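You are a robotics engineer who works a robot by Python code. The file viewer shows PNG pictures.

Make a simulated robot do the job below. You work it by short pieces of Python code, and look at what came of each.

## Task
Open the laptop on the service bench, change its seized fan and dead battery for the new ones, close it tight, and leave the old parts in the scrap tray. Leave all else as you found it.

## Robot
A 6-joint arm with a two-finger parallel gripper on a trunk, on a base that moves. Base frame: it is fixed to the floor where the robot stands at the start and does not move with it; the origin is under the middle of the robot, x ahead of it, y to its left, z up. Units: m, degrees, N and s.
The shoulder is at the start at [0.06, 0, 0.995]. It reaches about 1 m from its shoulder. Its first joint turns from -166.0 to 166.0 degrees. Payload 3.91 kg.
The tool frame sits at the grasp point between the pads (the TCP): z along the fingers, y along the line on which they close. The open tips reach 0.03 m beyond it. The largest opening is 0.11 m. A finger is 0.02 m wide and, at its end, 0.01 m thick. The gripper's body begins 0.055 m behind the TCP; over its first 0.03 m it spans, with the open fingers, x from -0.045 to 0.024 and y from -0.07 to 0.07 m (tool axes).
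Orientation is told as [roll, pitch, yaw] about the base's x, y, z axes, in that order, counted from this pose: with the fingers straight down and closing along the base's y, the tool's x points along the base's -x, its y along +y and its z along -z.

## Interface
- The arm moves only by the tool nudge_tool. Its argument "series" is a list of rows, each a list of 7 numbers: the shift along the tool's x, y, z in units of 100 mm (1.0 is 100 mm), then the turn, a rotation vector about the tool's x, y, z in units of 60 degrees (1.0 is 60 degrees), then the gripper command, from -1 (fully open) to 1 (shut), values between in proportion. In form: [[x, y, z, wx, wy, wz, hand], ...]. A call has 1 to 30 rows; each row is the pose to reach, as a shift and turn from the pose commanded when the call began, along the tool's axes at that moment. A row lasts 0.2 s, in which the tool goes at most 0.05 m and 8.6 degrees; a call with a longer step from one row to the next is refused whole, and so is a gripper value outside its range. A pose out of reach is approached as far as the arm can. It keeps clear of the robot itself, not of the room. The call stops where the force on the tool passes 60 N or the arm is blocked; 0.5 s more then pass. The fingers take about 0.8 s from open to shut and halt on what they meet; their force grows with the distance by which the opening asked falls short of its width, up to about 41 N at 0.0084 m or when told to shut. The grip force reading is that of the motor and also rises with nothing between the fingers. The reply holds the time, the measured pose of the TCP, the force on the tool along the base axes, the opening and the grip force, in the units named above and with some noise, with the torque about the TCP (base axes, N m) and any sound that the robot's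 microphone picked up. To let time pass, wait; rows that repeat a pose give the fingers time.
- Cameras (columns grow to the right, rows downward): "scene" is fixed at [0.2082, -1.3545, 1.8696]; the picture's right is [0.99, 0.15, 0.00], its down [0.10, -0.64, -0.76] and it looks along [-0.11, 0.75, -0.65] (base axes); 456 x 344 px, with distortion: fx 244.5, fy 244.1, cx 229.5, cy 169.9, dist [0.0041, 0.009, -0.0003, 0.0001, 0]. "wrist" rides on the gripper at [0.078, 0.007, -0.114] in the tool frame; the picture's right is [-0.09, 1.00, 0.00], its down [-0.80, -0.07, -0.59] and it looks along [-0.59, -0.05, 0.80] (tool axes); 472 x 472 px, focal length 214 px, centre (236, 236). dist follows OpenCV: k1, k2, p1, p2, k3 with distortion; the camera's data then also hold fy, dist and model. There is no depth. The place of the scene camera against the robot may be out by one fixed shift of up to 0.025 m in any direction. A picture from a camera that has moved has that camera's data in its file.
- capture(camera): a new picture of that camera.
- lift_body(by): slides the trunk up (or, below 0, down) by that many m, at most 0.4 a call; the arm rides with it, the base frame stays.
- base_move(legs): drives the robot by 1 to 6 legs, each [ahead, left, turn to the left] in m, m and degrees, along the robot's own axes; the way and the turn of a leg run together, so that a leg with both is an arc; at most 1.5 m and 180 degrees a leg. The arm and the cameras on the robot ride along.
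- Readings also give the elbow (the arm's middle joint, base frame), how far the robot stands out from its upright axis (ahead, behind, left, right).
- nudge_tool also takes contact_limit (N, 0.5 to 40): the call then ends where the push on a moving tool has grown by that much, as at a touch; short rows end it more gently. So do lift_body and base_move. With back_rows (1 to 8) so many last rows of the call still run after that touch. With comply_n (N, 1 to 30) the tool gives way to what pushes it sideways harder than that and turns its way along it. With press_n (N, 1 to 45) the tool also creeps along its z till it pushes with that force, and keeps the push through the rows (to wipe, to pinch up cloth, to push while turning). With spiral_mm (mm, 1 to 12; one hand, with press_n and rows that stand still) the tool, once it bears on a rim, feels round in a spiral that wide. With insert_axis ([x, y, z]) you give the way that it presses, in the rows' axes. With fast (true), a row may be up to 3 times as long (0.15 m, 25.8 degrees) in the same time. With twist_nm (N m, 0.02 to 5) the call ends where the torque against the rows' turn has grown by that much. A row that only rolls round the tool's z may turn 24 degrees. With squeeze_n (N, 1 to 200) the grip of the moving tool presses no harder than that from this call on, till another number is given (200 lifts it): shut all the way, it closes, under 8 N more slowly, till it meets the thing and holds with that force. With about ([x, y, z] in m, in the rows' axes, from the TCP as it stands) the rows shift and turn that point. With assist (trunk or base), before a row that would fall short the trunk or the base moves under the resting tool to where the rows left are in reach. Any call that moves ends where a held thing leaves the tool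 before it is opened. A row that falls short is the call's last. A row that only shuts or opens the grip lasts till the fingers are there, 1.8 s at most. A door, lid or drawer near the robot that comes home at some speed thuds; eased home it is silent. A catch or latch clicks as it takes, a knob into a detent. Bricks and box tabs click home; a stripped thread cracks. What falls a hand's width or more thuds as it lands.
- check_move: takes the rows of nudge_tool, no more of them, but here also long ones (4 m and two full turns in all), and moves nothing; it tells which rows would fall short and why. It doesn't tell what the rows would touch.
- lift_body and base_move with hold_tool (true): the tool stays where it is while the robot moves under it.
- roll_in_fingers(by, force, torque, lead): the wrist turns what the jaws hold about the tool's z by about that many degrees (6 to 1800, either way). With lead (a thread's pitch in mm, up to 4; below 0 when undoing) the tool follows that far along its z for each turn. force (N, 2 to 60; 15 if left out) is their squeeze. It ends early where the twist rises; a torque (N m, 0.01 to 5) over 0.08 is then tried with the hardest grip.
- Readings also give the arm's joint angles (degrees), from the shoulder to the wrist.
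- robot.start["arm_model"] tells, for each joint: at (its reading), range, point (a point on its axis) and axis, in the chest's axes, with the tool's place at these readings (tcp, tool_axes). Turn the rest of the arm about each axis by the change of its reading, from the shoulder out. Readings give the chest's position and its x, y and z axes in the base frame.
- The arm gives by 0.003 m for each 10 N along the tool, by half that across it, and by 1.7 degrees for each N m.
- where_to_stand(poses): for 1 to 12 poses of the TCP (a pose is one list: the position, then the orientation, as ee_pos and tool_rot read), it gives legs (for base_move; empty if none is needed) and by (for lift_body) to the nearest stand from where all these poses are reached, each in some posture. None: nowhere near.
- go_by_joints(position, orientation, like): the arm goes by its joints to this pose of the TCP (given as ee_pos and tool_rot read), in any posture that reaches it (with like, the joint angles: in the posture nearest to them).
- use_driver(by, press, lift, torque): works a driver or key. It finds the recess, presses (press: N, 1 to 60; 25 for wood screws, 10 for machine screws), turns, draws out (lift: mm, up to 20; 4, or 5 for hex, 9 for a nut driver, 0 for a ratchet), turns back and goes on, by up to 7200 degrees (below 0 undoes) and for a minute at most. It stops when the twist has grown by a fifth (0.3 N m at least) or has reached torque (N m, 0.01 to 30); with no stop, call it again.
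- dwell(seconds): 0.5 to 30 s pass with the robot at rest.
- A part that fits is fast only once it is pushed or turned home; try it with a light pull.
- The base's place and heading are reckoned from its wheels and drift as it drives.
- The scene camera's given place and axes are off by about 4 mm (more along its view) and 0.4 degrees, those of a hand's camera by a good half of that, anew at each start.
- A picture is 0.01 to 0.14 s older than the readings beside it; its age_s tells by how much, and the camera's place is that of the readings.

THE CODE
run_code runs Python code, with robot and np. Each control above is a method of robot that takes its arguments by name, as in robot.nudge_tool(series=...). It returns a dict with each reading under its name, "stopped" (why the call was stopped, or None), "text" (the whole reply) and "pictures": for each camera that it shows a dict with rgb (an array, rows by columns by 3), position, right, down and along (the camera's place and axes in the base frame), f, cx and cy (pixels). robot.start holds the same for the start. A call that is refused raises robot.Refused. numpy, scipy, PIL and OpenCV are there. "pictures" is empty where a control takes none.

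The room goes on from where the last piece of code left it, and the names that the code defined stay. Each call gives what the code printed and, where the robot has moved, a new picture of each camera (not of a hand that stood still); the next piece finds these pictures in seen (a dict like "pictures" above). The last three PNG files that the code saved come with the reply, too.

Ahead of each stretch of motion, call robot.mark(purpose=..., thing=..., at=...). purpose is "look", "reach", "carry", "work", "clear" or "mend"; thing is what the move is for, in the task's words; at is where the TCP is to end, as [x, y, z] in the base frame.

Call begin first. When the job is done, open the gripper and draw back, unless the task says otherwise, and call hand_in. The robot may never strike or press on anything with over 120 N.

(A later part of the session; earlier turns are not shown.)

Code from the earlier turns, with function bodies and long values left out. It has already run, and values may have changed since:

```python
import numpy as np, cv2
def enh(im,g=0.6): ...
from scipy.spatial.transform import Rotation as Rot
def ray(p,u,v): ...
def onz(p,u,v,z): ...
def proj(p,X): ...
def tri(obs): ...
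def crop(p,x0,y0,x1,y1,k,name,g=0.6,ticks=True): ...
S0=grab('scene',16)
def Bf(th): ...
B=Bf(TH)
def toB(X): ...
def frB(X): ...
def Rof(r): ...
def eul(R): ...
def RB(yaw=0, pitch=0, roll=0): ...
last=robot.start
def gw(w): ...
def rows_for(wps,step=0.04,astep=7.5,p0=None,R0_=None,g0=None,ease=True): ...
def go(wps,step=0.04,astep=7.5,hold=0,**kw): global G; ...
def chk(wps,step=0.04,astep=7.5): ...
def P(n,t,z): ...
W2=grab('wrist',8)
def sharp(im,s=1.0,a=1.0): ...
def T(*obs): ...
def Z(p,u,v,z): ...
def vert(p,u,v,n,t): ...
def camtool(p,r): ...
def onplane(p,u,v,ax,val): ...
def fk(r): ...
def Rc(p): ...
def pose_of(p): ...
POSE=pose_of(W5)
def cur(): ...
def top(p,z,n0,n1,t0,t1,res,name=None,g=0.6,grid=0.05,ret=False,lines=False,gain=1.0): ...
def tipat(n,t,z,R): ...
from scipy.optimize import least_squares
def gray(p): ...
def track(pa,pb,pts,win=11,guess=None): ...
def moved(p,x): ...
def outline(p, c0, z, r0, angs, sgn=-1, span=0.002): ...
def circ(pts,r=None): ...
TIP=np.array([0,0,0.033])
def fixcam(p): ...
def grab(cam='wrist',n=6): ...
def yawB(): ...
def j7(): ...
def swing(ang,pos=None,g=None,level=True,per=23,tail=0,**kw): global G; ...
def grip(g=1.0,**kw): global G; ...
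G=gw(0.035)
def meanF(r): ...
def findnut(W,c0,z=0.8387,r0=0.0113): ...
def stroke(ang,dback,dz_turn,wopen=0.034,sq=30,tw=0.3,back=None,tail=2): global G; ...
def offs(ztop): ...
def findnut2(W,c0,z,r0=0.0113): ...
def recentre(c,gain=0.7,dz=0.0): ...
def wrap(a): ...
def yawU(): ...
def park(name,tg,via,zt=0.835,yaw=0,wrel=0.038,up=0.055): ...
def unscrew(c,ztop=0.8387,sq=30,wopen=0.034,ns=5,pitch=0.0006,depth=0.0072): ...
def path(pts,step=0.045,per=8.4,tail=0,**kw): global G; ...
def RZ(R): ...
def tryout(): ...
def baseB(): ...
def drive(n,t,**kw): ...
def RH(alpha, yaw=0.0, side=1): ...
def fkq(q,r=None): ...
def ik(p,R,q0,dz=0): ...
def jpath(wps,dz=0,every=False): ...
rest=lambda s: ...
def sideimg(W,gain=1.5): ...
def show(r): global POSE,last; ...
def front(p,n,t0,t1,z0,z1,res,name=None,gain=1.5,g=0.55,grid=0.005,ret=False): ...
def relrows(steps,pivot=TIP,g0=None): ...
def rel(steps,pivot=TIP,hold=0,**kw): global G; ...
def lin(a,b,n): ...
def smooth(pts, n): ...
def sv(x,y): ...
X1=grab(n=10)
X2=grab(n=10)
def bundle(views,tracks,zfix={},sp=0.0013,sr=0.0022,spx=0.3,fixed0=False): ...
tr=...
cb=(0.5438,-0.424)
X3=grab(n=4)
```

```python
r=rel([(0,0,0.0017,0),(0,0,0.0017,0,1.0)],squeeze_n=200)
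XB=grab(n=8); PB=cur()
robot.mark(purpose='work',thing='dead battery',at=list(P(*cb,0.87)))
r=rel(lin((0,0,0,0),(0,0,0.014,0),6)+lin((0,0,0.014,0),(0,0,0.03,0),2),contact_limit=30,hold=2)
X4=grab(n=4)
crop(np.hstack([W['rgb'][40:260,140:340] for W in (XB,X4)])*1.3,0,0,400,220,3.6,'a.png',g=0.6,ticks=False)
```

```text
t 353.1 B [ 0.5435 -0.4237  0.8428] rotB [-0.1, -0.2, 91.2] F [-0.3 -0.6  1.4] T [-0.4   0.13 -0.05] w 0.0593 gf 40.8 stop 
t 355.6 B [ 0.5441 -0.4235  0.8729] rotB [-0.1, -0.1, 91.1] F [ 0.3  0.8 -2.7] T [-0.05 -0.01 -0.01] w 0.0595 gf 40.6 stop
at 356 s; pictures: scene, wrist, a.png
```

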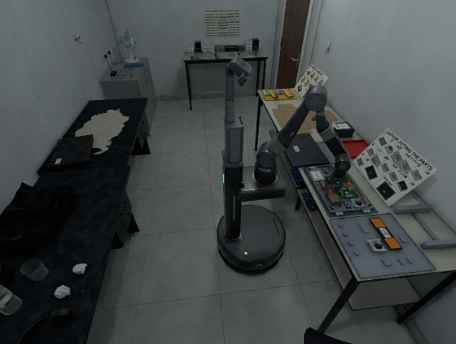

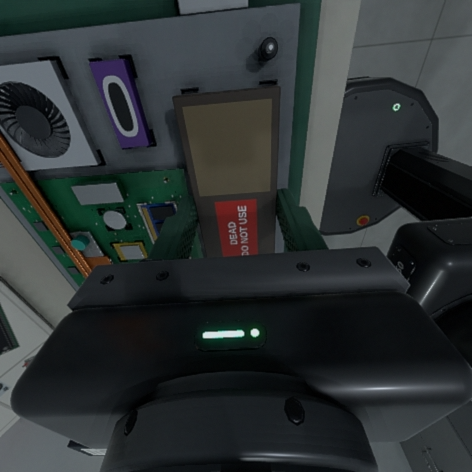

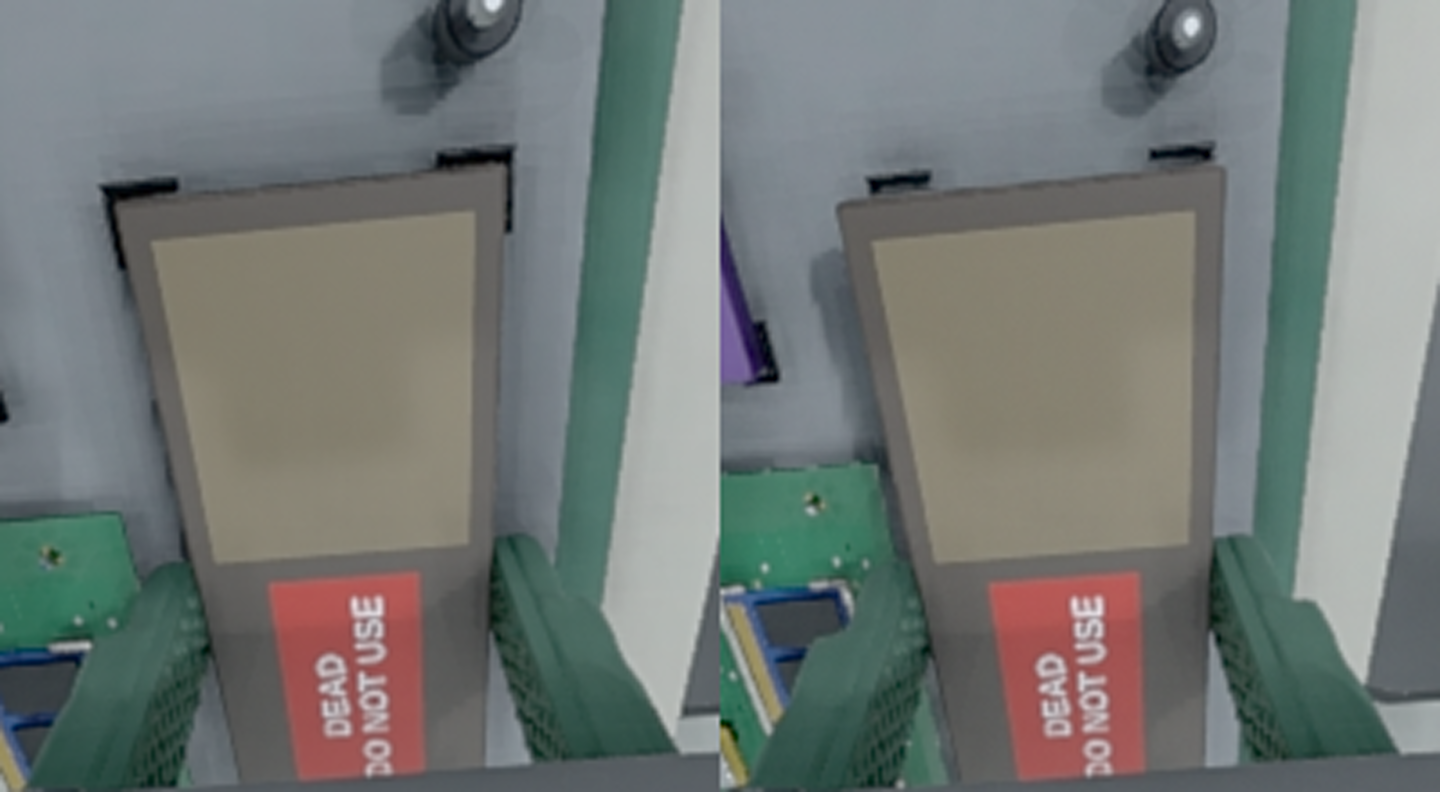

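```python
crop(X1['rgb']*1.5,370,230,472,350,9,'a.png',g=0.55)
crop(W2['rgb']*1.5,370,210,472,330,9,'b.png',g=0.55)
crop(S0['rgb'],325,115,385,170,16,'c.png',g=0.6)
```

```text
at 356 s; pictures: a.png, b.png, c.png
```

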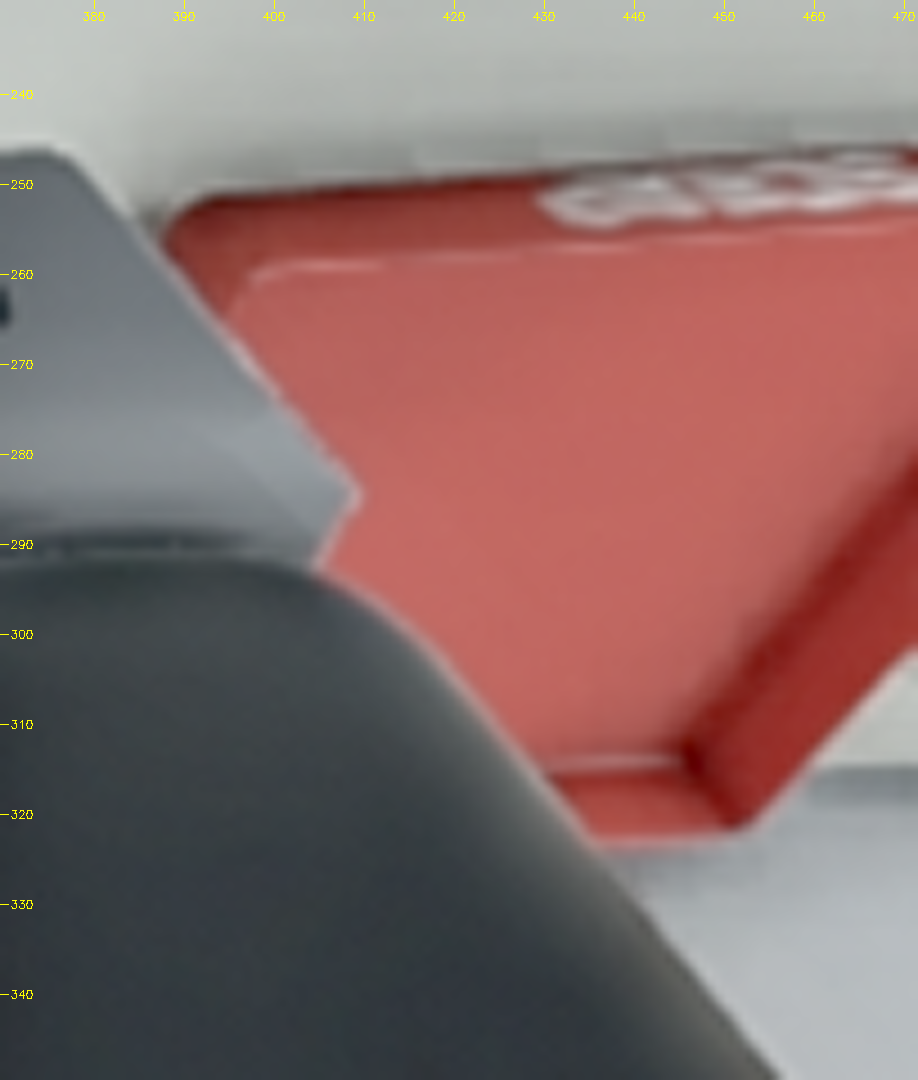

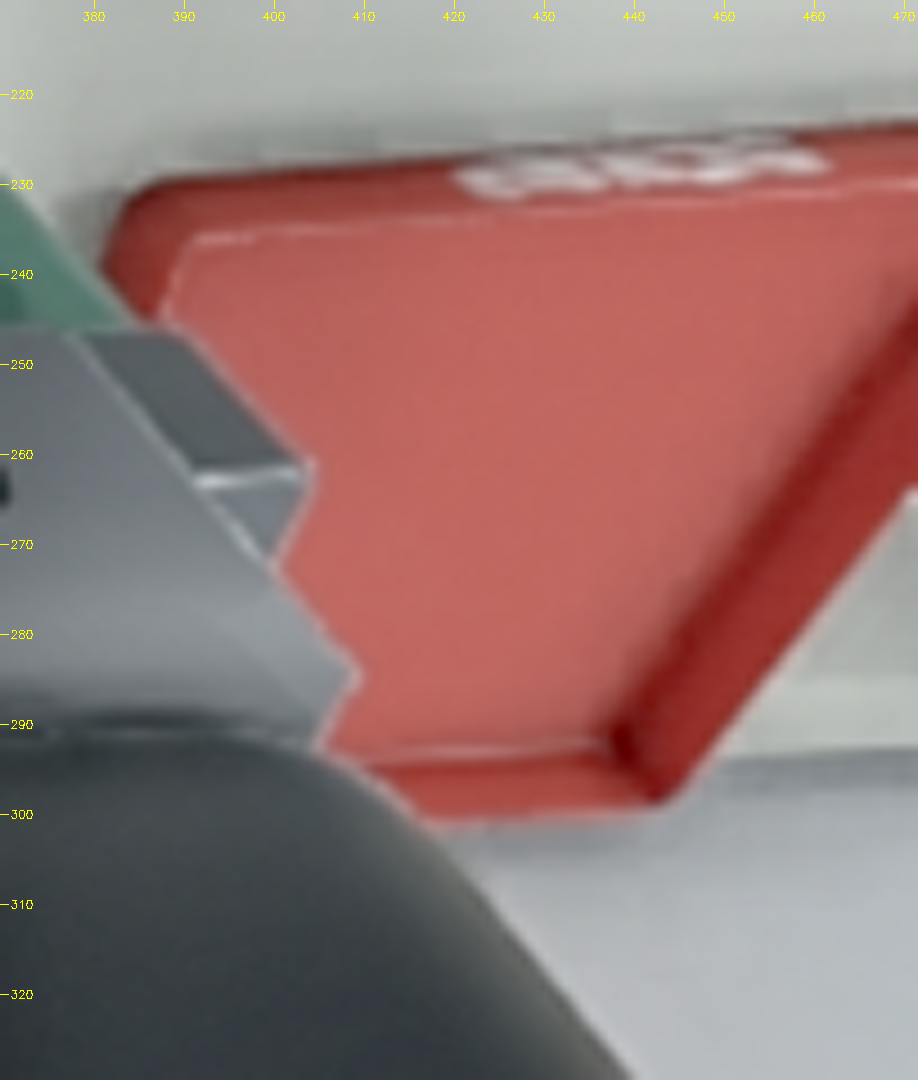

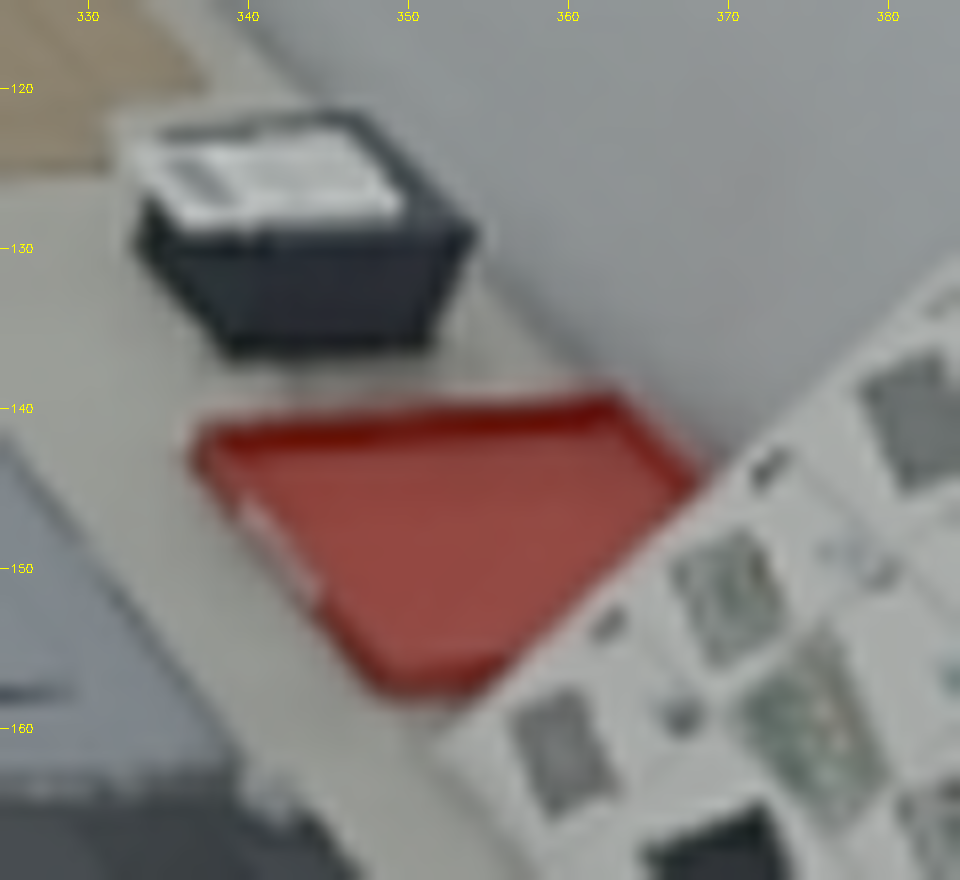

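```python
for z in (0.7995,): print('outer bottom',Z(X1,392,251.7,z),Z(X1,470,245.7,z),Z(X1,387.5,257,z))
for z in (0.802,): print('inner floor',Z(X1,446,314.5,z),Z(X1,430,315.5,z),Z(X1,471,281,z))
for z in (0.817,0.82,0.823): print(z,'rim',Z(X1,399,259.3,z),Z(X1,470,254.5,z),Z(X1,453,322,z),Z(X1,471,302,z))
for tg,yw in (((0.925,0.07),0),((0.935,0.07),0),((0.89,-0.025),0)):
    q,e=ik(P(*tg,0.836),RB(yw,0),[-25,80,0,20,0,80,20]); print(np.round(q),e)
```

```text
outer bottom [ 0.84678136 -0.06606971  0.7995    ] [0.84381135 0.06869996 0.7995    ] [ 0.85952759 -0.06989732  0.7995    ]
inner floor [1.05609942 0.12709791 0.802     ] [1.05712628 0.09124566 0.802     ] [0.93882556 0.11978047 0.802     ]
0.817 rim [ 0.84974226 -0.06304644  0.817     ] [0.84835219 0.05638137 0.817     ] [1.06370403 0.13489338 0.817     ] [0.98867157 0.13408206 0.817     ]
0.82 rim [ 0.84672742 -0.06591837  0.82      ] [0.84535222 0.05223167 0.82      ] [1.05839999 0.12990366 0.82      ] [0.98417031 0.12910102 0.82      ]
0.823 rim [ 0.84371258 -0.0687903   0.823     ] [0.84235226 0.04808196 0.823     ] [1.05309595 0.12491395 0.823     ] [0.97966905 0.12411999 0.823     ]
[-23.  79.   0.  17.  -0.  84.  25.] 8.944629362716344e-09
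[-23.  81.   0.  12.  -0.  87.  25.] 3.387625688135142e-07
[-17.  68.   0.  41.  -0.  71.  19.] 2.2271343737589537e-09
at 356 s; pictures: none, as the robot has not moved
```

```python
def flow(pts,n=None,vmax=0.042,amax=7.8,g=None,tail=1,**kw):
    """pts: (B position, yaw) waypoints for the upright tool; one smooth eased path"""
    p0=cur()[0]; y0=yawU()
    from scipy.interpolate import PchipInterpolator
    Q=np.array([[*p0,y0]]+[[*P(*p),y] for p,y in pts])
    d=np.maximum(np.linalg.norm(np.diff(Q[:,:3],axis=0),axis=1)/vmax,np.abs(np.diff(Q[:,3]))/amax); L=np.r_[0,np.cumsum(np.maximum(d,0.3))]
    f=PchipInterpolator(L,Q); u=np.linspace(0,L[-1],600); F=f(u)
    dd=np.maximum(np.linalg.norm(np.diff(F[:,:3],axis=0),axis=1)/vmax,np.abs(np.diff(F[:,3]))/amax); S=np.r_[0,np.cumsum(dd)]
    n=int(np.ceil(S[-1]))+1
    w=np.ones(n); w[0]=0.55; w[-1]=0.45; s=np.cumsum(w)/w.sum()*S[-1]
    W=f(np.interp(s,S,u))
    return path([(x[:3],x[3]-y0,g,0.06) for x in W],per=8.55,tail=tail,**kw)
robot.mark(purpose='carry',thing='dead battery',at=list(P(0.9275,0.068,0.836)))
r=flow([((0.56,-0.39,0.905),84),((0.72,-0.10,0.915),35),((0.86,0.05,0.90),3),((0.9275,0.068,0.872),0.9)])
X5=grab(n=6); print(last['joint angles'])
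crop(X5['rgb']*1.5,0,0,472,300,3,'a.png',g=0.6)
top(X5,0.822,0.80,1.08,-0.10,0.16,0.00025,'b.png',grid=0.01,gain=1.5)
```

```text
t 360.1 B [0.9288 0.0654 0.8704] rotB [-0.1, -0.2, 0.9] F [-0.2  0.2 -1.3] T [-0.04  0.04 -0.01] w 0.0595 gf 40.8 stop 
[-22.5, 76.8, 0.0, 15.5, 0.0, 87.6, 23.7]
at 360 s; pictures: scene, wrist, a.png, b.png
```

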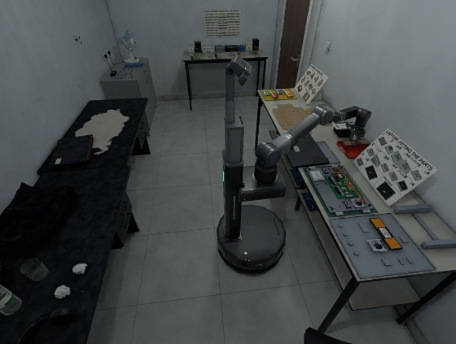

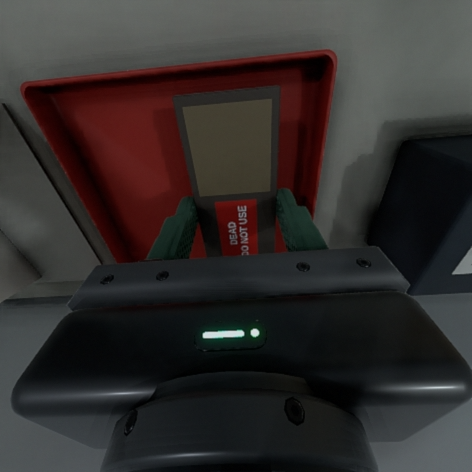

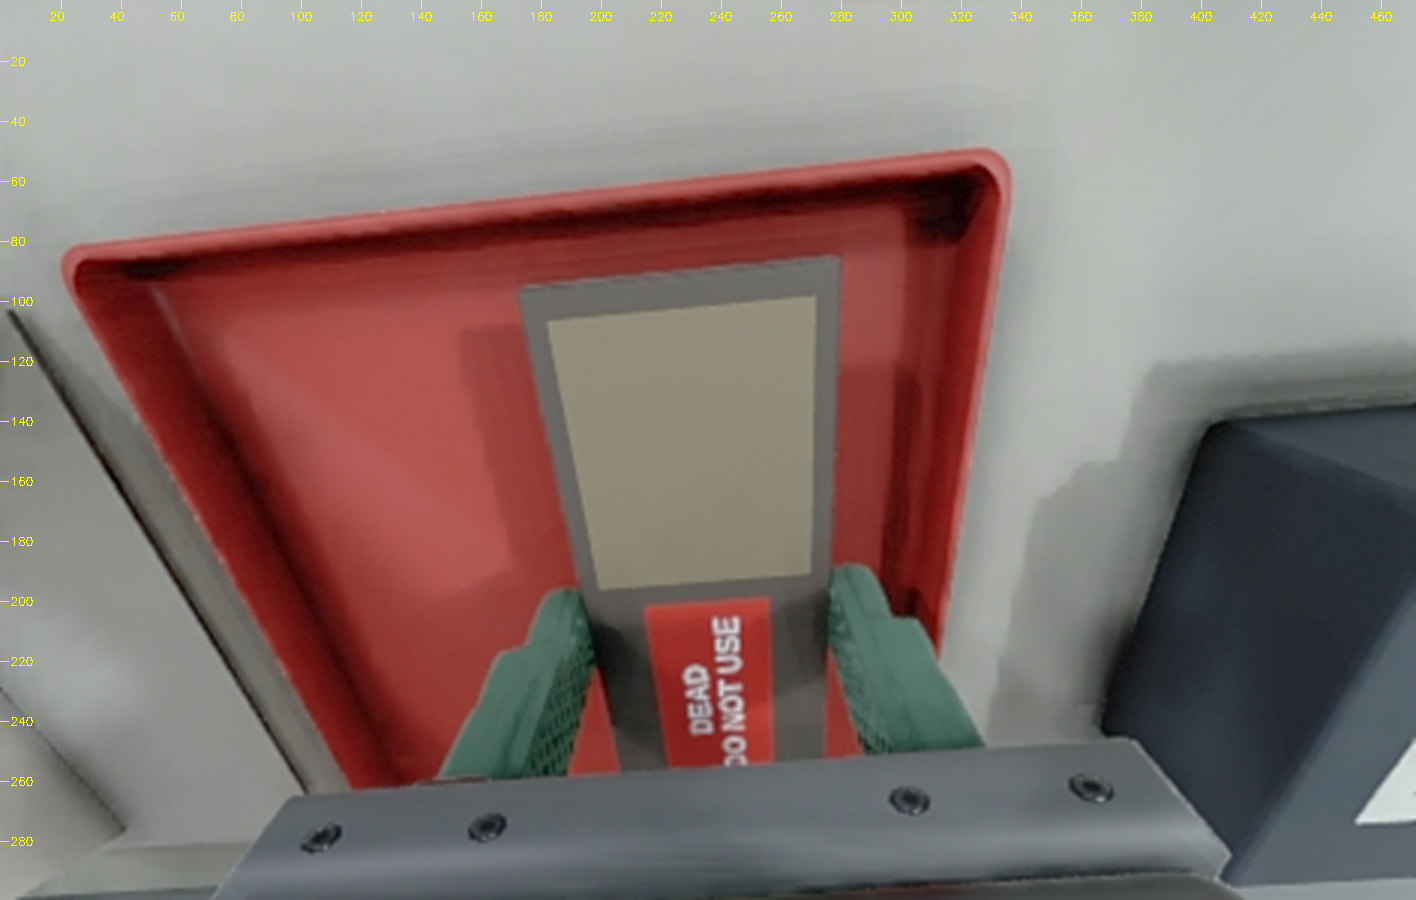

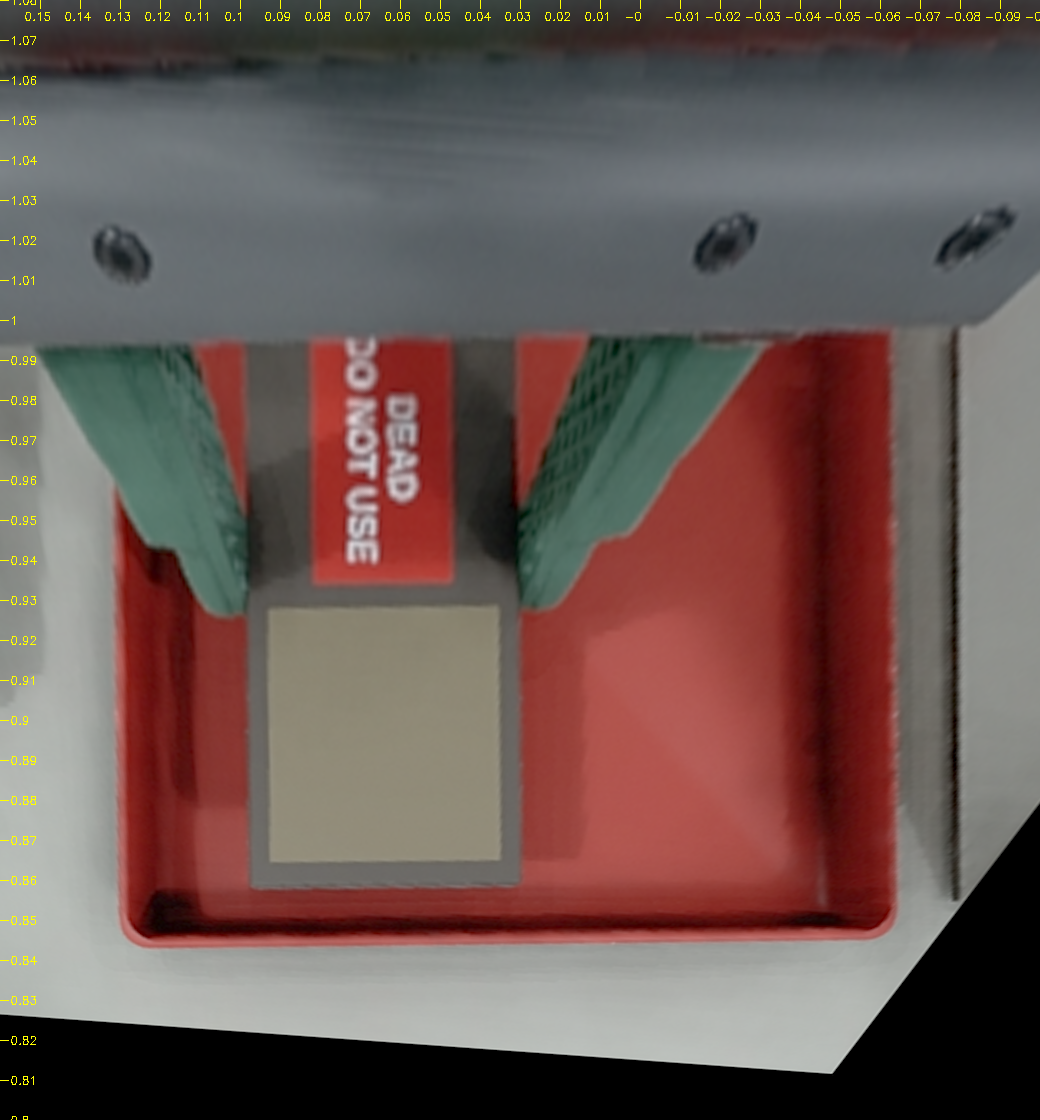

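```python
r=rel([(0,0.002,-0.01,0),(0,0.005,-0.02,0),(0,0.005,-0.028,0)]+lin((0,0.005,-0.028,0),(0,0.005,-0.042,0),4),contact_limit=4)
z=toB(cur()[0])[2]
if r['stopped'] and z<0.841:
    robot.mark(purpose='clear',thing='dead battery',at=list(cur()[0]+[0,0,0.06]))
    r=rel([(0,0,0,0,gw(0.069)),(0,0,0.025,0),(-0.01,-0.003,0.06,0)])
X6=grab(n=4)
crop(X6['rgb']*1.5,0,0,472,300,3,'a.png',g=0.6)
```

```text
t 362.8 B [0.9296 0.072  0.8338] rotB [0.1, -0.1, 0.9] F [ 0.7 -0.8 -2.7] T [0.04 0.13 0.02] w 0.0595 gf 40.8 stop stopped in row 7: the force on the tool changed by as much a
t 364.3 B [0.9176 0.0679 0.8936] rotB [-0.0, -0.0, 1.0] F [ 0.5  0.8 -0.1] T [-0.02 -0.02 -0.01] w 0.0692 gf 0.0 stop
at 364 s; pictures: scene, wrist, a.png
```

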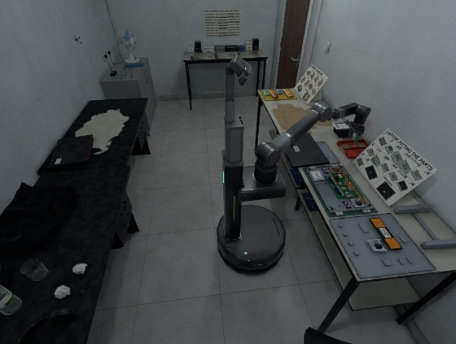

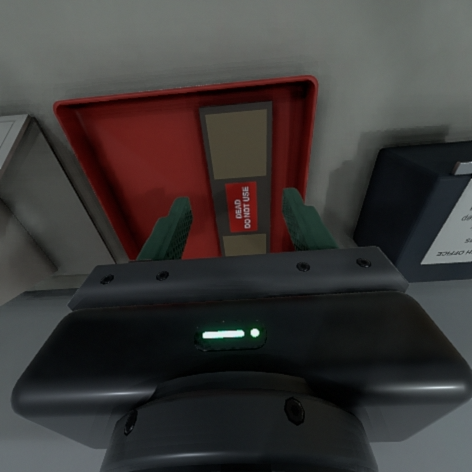

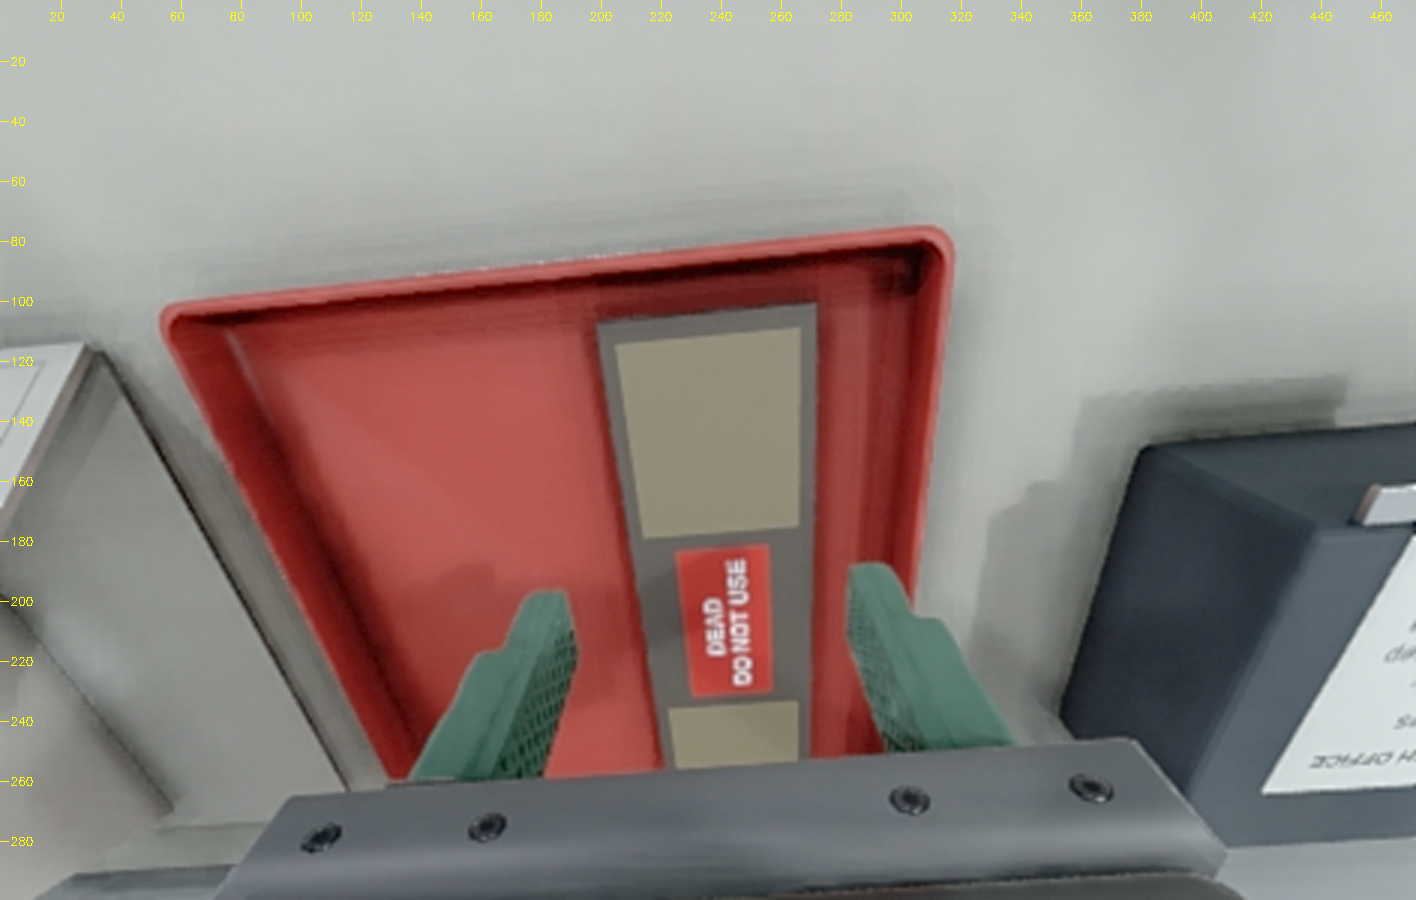

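```python
robot.mark(purpose='reach',thing='left heat pipe nut',at=list(P(0.70,-0.2985,0.855)))
r=flow([((0.80,-0.02,0.915),-25),((0.71,-0.26,0.90),-80),((0.699,-0.2985,0.875),-89.2)],g=gw(0.026))
X7=grab(n=10); print(last['joint angles'])
crop(X7['rgb']*1.3,130,100,340,270,6.5,'a.png',g=0.6)
top(X7,0.825,0.63,0.77,-0.42,-0.14,0.0002,'b.png',grid=0.01,gain=1.3)
crop(X2['rgb']*1.3,50,190,150,270,10,'c.png',g=0.6)
```

```text
t 368.2 B [ 0.6983 -0.2936  0.8759] rotB [0.0, -0.1, -89.5] F [-0.5 -0.6  0.1] T [-0.   -0.04 -0.01] w 0.026 gf 0.0 stop 
[5.9, 42.0, 0.0, 87.2, 0.0, 50.6, 85.7]
at 368 s; pictures: scene, wrist, a.png, b.png, c.png
```

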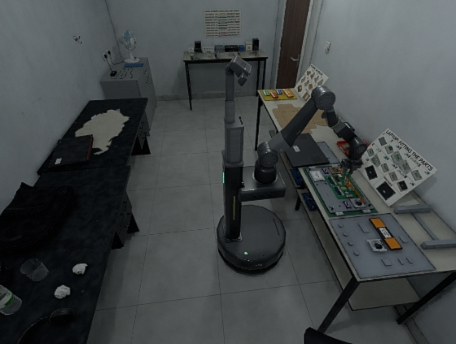

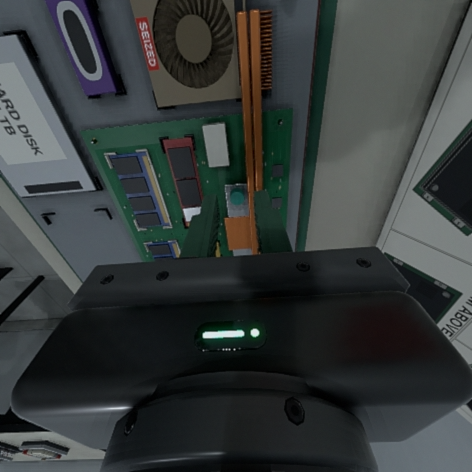

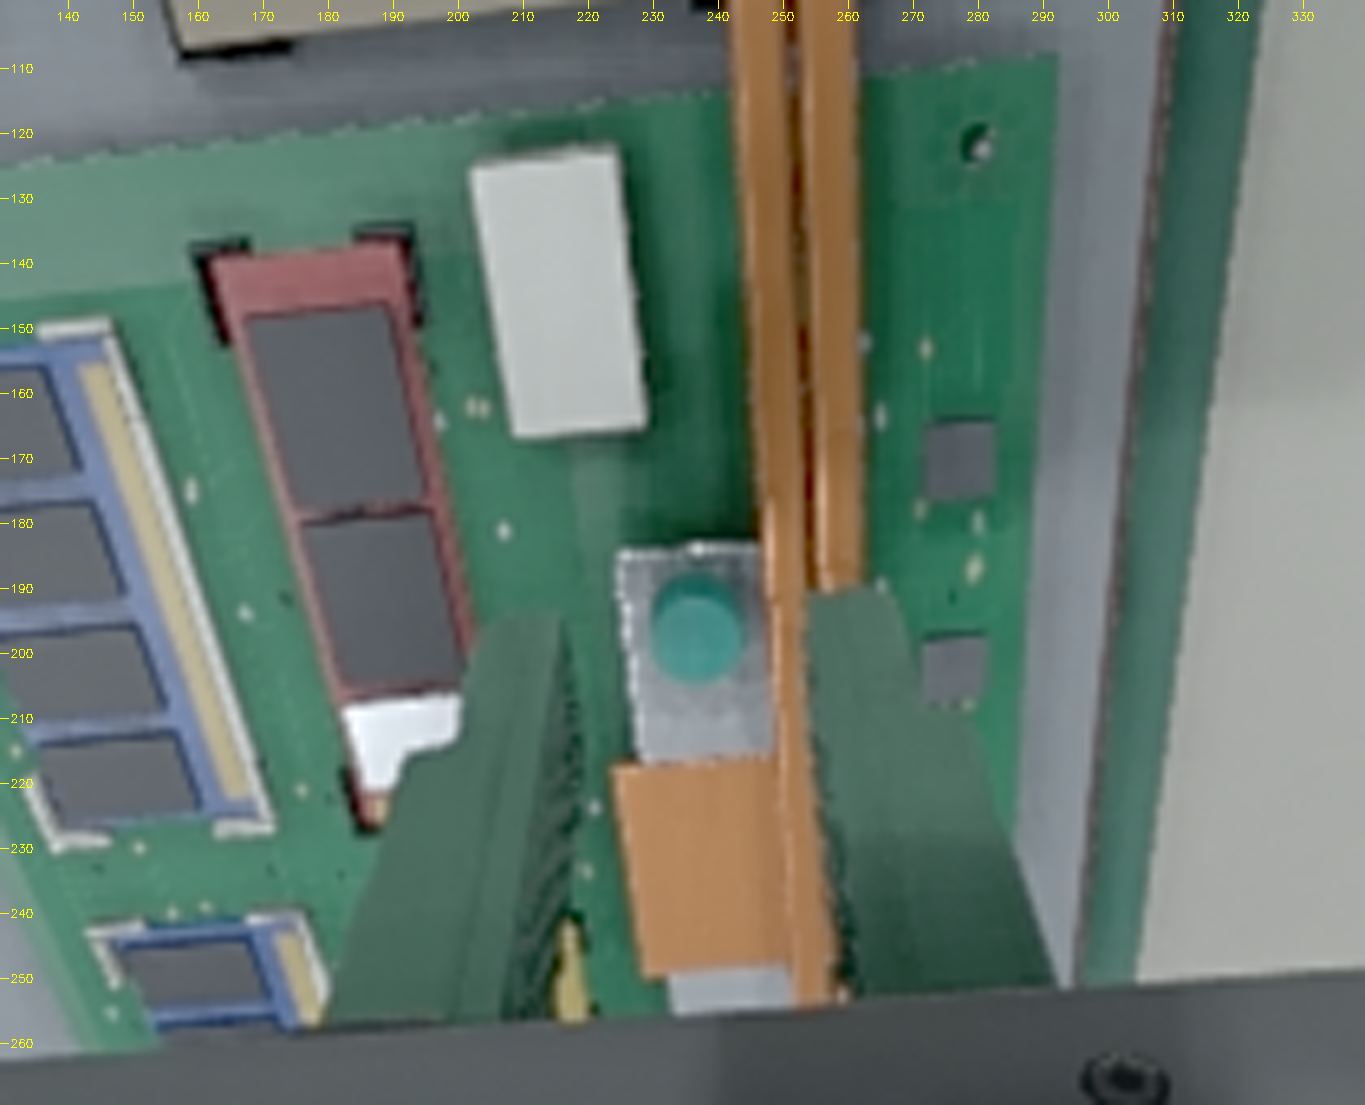

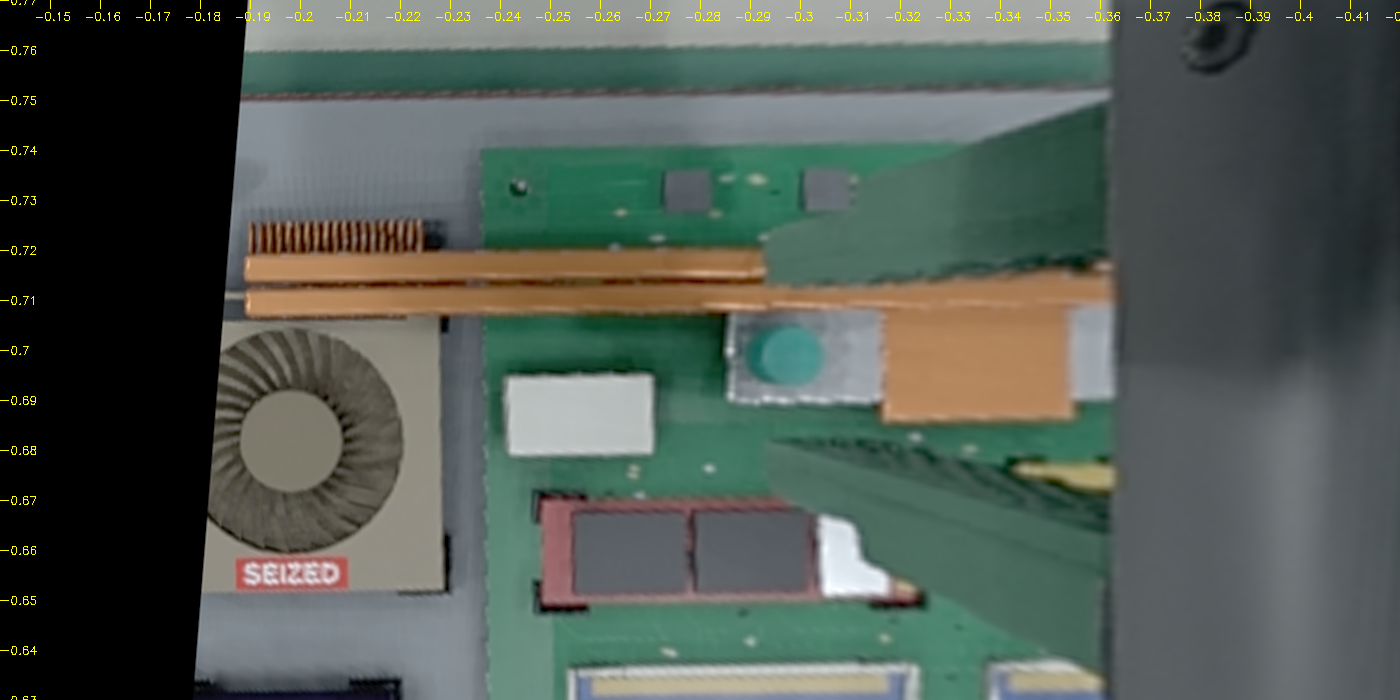

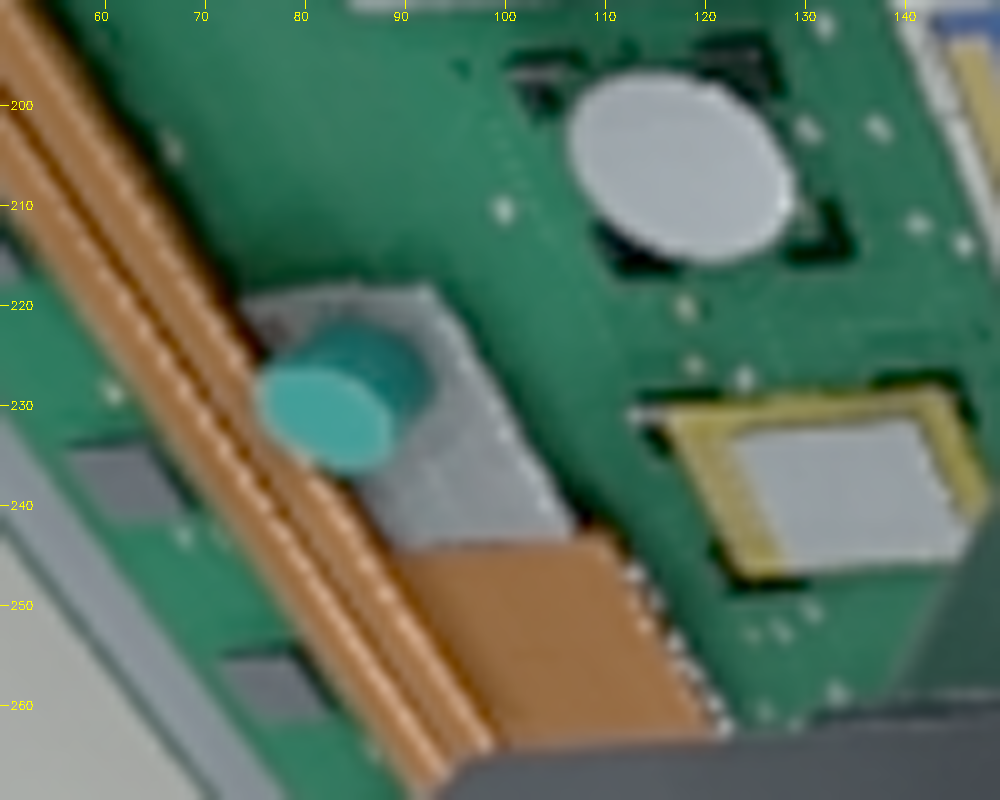

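```python
tr.pop('d2',None)
tr.update({'tealR':{0:(206.2,200.3),1:(82,231.5)},'tealL':{0:(267,195.3),2:(236.7,198.3)},'plR':{0:(199.3,191.7),1:(92.8,218)},'plL':{0:(273,185.3),2:(224.3,184.3)},
'cuR':{0:(221.3,187),1:(110,243.5),2:(228.5,250)},'cuL':{0:(249.7,185),2:(223.5,217.3)},'ch1':{0:(200.3,218.7),1:(62.3,237.5)},'ch2':{0:(219.3,217.3),1:(77.2,258)},
'ch4':{0:(257.7,214),2:(276.3,202.3)},'ch5':{0:(277.3,212.3),2:(277,170.3)},'dot':{0:(194.3,186),1:(99.8,210.3)},'coin':{0:(188,171.5),1:(117.7,206.3)},
'dot2':{0:(275.3,174.2),2:(207,181)},'wh':{0:(285.7,177.5),2:(208.3,166.7)},'dot3':{0:(260.3,178),2:(221,223.5)},'dot4':{0:(268.7,146),2:(167.3,193.7)}})
vs,pts=bundle([X1,X2,X7],tr,zfix={'l1':0.8185,'l3':0.8185})
def line_nz(obs):
    A=[];bb=[]
    for W,u,v in obs:
        d=toB(ray(W,u+.5,v+.5)); o=toB(W['position']); k=np.tan(np.radians(0.8))
        dn=d[0]+k*d[1]; on=o[0]+k*(o[1]+0.34)
        A.append([d[2],-dn]); bb.append(d[2]*on-dn*o[2])
    return np.linalg.lstsq(A,bb,rcond=None)[0]
print('pipe gap',line_nz([(vs[2],252.7,150),(vs[1],67,225),(vs[0],240,205.5)]))
print('pipe rear edge',line_nz([(vs[2],262,150),(vs[1],60,224),(vs[0],240,210.3)]))
```

```text
view 0 [-1.6  0.3 -1.2] [ 0.01  0.07 -0.05]
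view 1 [ 2.  -0.4  1.4] [ 0.01 -0.01  0.04]
view 2 [-0.1  0.   0.5] [-0.01 -0.03 -0.03]
l1 [ 0.5308 -0.4304  0.8185] [0.1 0.1]
l2 [ 0.5609 -0.4301  0.8185] [0.2 0.2]
l3 [ 0.5602 -0.3724  0.8185] [0.1 0.1]
l4 [ 0.5301 -0.3727  0.8183] [0. 0.]
c1 [ 0.5215 -0.4903  0.818 ] [0.1 0.1]
c2 [ 0.5711 -0.49    0.8188] [0.2 0.1]
c3 [ 0.5706 -0.4354  0.8185] [0. 0.]
c4 [ 0.5213 -0.4358  0.8187] [0. 0.]
mb [ 0.5885 -0.444   0.8116] [0.1 0.1]
hole [ 0.6043 -0.4367  0.8131] [0.2 0.1]
br [ 0.578  -0.4969  0.8142] [0.3 0.1]
br2 [ 0.5151 -0.4975  0.8136] [0.4 0.3]
d1 [ 0.5959 -0.4204  0.8132] [0. 0.]
spk [ 0.608  -0.5152  0.8157] [0.1 0. ]
spk2 [ 0.6311 -0.5155  0.8139] [0.3 0.1]
stud [ 0.5221 -0.5126  0.831 ] [0.2 0.2]
tealR [ 0.7001 -0.3829  0.827 ] [0.6 0.2]
tealL [ 0.6988 -0.2982  0.8266] [0. 0.]
plR [ 0.6899 -0.3919  0.8178] [0.2 0.1]
plL [ 0.689  -0.2889  0.8173] [0.1 0. ]
cuR [ 0.6856 -0.3603  0.819 ] [0.6 0.2 0. ]
cuL [ 0.685  -0.3207  0.8186] [0.3 0.2]
ch1 [ 0.7048 -0.3894  0.8448] [8.1 0.2]
ch2 [ 0.7052 -0.3638  0.844 ] [8.2 0.2]
ch4 [ 0.7339 -0.3106  0.8154] [0.2 0.1]
ch5 [ 0.7335 -0.2811  0.8155] [0.1 0.1]
dot [ 0.6821 -0.3979  0.8141] [0.1 0.1]
coin [ 0.661  -0.402   0.8165] [0.4 0.2]
dot2 [ 0.6745 -0.2858  0.8149] [0.1 0.1]
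wh [ 0.6783 -0.2724  0.8195] [0.1 0.1]
dot3 [ 0.6852 -0.3094  0.8459] [14.8  0.3]
dot4 [ 0.6376 -0.2949  0.8144] [0. 0.]
pipe gap [0.71452314 0.82195604]
pipe rear edge [0.72180681 0.82158365]
at 368 s; pictures: none, as the robot has not moved
```

```python
def tealc(W,c0,z=0.8268,r0=0.006):
    # outline on the teal-minus-red channel, far half only
    q=dict(W); a=np.asarray(W['rgb'],np.float32); q['rgb']=np.repeat((a[...,1]-a[...,0])[...,None],3,2)
    c=np.array(c0,float); yaw=eul(B.T@pose_of(W)[1])[2]
    for span in (0.003,0.0015):
        x,e=circ(outline(q,c,z,r0,yaw+np.arange(-90,91,6),span=span),r0); c=x[:2]
    return c,e
c,e=tealc(X7,(0.699,-0.298)); print(c,e,Z(X7,236.7,198.3,0.8268))
TL=c
r=path([(P(*c,0.866),0,gw(0.022),0.006),(P(*c,0.853),0,None,0.0025)],contact_limit=3)
X8=grab(n=6)
crop(X8['rgb']*1.3,180,160,300,260,10,'a.png',g=0.6)
print(tealc(X8,c))
```

```text
[ 0.69899528 -0.29750934] 0.000269958602320778 [ 0.69890653 -0.2977237   0.8268    ]
t 370.5 B [ 0.6985 -0.3023  0.8539] rotB [0.0, -0.1, -89.6] F [ 0.3 -0.5  0.7] T [0.04 0.01 0.01] w 0.0223 gf 0.1 stop stopped in row 8: the force on the tool changed by as much a
(array([ 0.69832486, -0.29778041]), np.float64(0.0002457732766997595))
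at 370 s; pictures: scene, wrist, a.png
```

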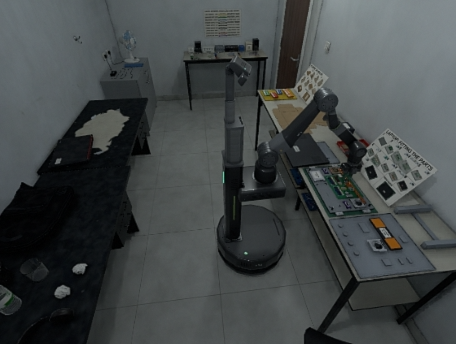

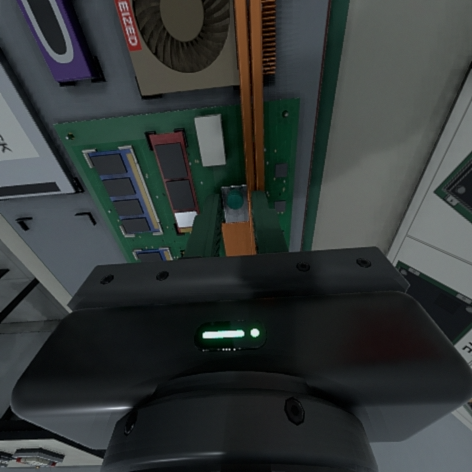

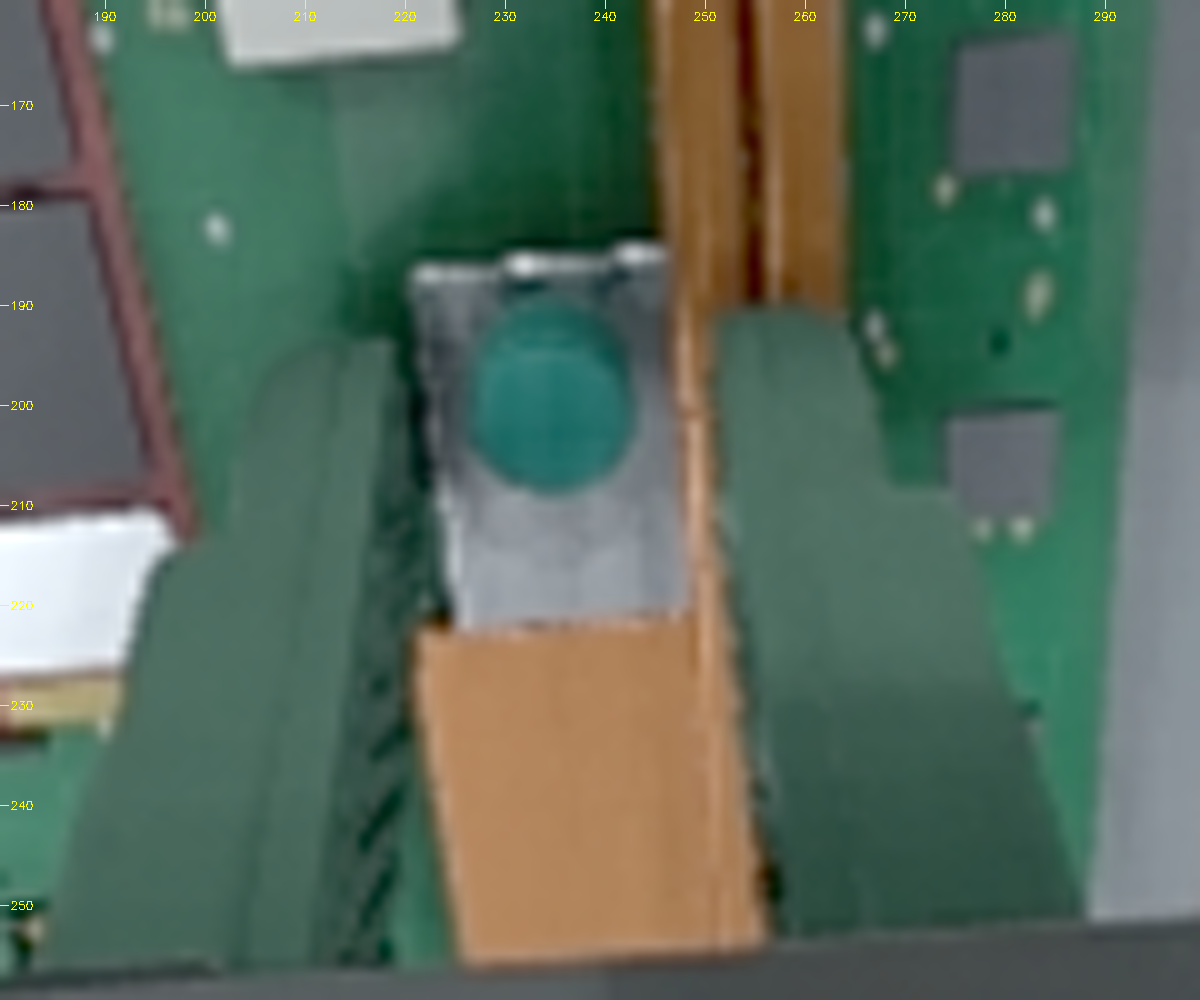

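```python
CMD=(POSE[0].copy(),POSE[1].copy())
def meas(): return POSE[0].copy(),POSE[1].copy()
def cur(): return CMD[0].copy(),CMD[1].copy()
_show=show
def show(r,rows=None,kw={}):
    global CMD
    old=CMD; _show(r)
    if rows is None or r['stopped'] or 'out of reach' in r['text'] or any(k in kw for k in('press_n','comply_n','about')):
        CMD=meas()
    else:
        p,R=old; l=np.array(rows[-1]); p=p+R@l[:3]*0.1; R=R@Rot.from_rotvec(np.radians(l[3:6]*60)).as_matrix()
        A=np.array([[0]*6]+[x[:6] for x in rows]); slow=np.linalg.norm(np.diff(A[-5:,:3],axis=0),axis=1).max()<0.08
        if slow and np.linalg.norm(meanF(r))<1.8:
            p=p+0.4*(POSE[0]-p); R=R@Rot.from_rotvec(0.4*Rot.from_matrix(R.T@POSE[1]).as_rotvec()).as_matrix()
        CMD=(p,R)
        d=toB(POSE[0]-p)*1000
        if np.linalg.norm(d)>1.5: print('      off the commanded pose by',np.round(d,1),'mm')
    return r
def N(rows,**kw):
    global G
    rows=[[float(x) for x in q] for q in rows]; assert len(rows)<=30,len(rows)
    r=robot.nudge_tool(series=rows,**kw); G=rows[-1][6]; return show(r,rows,kw)
def go(wps,step=0.04,astep=7.5,hold=0,**kw):
    rows,g=rows_for(wps,step,astep); return N(rows+[rows[-1]]*hold,**kw)
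def rel(steps,pivot=TIP,hold=0,**kw):
    rows,g=relrows(steps,pivot); return N(rows+[rows[-1]]*hold,**kw)
def grip(g=1.0,**kw): return N([[0,0,0,0,0,0,g]],**kw)
def path(pts,step=0.045,per=8.4,tail=0,keep=False,**kw):
    p0,R=cur(); rows=[];pp,ap,g=p0,0.0,G; prev=np.zeros(3)
    Rl=R if keep else RB(yawB(),0)
    for w in pts:
        p,a=np.asarray(w[0],float),w[1]; g=g if len(w)<3 or w[2] is None else w[2]
        st=w[3] if len(w)>3 else step
        n=int(max(1,np.ceil(np.linalg.norm(p-pp)/st-1e-6),np.ceil(abs(a-ap)/per-1e-6)))
        for i in range(1,n+1):
            q=pp+(p-pp)*i/n; b=ap+(a-ap)*i/n
            rv=Rot.from_matrix(R.T@Rl@Rot.from_euler('z',-b,degrees=True).as_matrix()).as_rotvec(); th=np.linalg.norm(rv)
            if th>1e-6:
                alt=rv-2*np.pi*rv/th
                if np.linalg.norm(alt-prev)<np.linalg.norm(rv-prev): rv=alt
            prev=rv
            rows.append([*(R.T@(q-p0)*10),*np.degrees(rv)/60,g])
        pp,ap=p,a
    return N(rows+[rows[-1]]*tail,**kw)
def turn(ang,dz=0.0,d=(0,0,0),g=None,pre=None,post=None,tail=2,per=23.5,**kw):
    g=G if g is None else g
    n=int(np.ceil(abs(ang)/per)); s=cur()[1].T@(frB(d)+[0,0,dz])*10
    rows=([[0,0,0,0,0,0,pre]] if pre is not None else [])+[[*(s*i/n),0,0,-ang*i/n/60,g] for i in range(1,n+1)]
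    if post is not None: rows.append(rows[-1][:6]+[post])
    else: rows+=[rows[-1]]*tail
    return N(rows,**kw)
TL=np.array([0.6985,-0.2977])
d=TL-toB(cur()[0])[:2]
r=rel([(0,0,0.0015,0),(d[0]/2,d[1]/2,0.0012,0),(d[0],d[1],0.0011,0)],hold=1)
robot.mark(purpose='work',thing='left heat pipe nut',at=list(cur()[0]))
r=turn(-(160-j7()),post=1.0,squeeze_n=25)
X9=grab(n=4)
r=turn(320,0.0006,twist_nm=0.3)
X10=grab(n=4)
crop(np.hstack([W['rgb'][150:260,180:300] for W in (X9,X10)])*1.4,0,0,240,110,6,'a.png',g=0.6,ticks=False)
```

```text
t 371.5 B [ 0.6996 -0.2977  0.8562] rotB [-0.0, 0.0, -89.5] F [ 0.3 -0.1  0.2] T [-0.01  0.02 -0.01] w 0.0223 gf 0.0 stop 
t 373.6 B [ 0.6994 -0.2972  0.8553] rotB [0.2, -0.1, -164.2] F [-0.7 -3.1  1.8] T [-0.06  0.03  0.02] w 0.0116 gf 23.6 stop 
t 379.2 B [ 0.6979 -0.2971  0.8561] rotB [0.6, -0.3, 156.1] F [-4.6 -4.9  0.3] T [-0.16  0.18 -0.08] w 0.0117 gf 24.1 stop
at 379 s; pictures: scene, wrist, a.png
```

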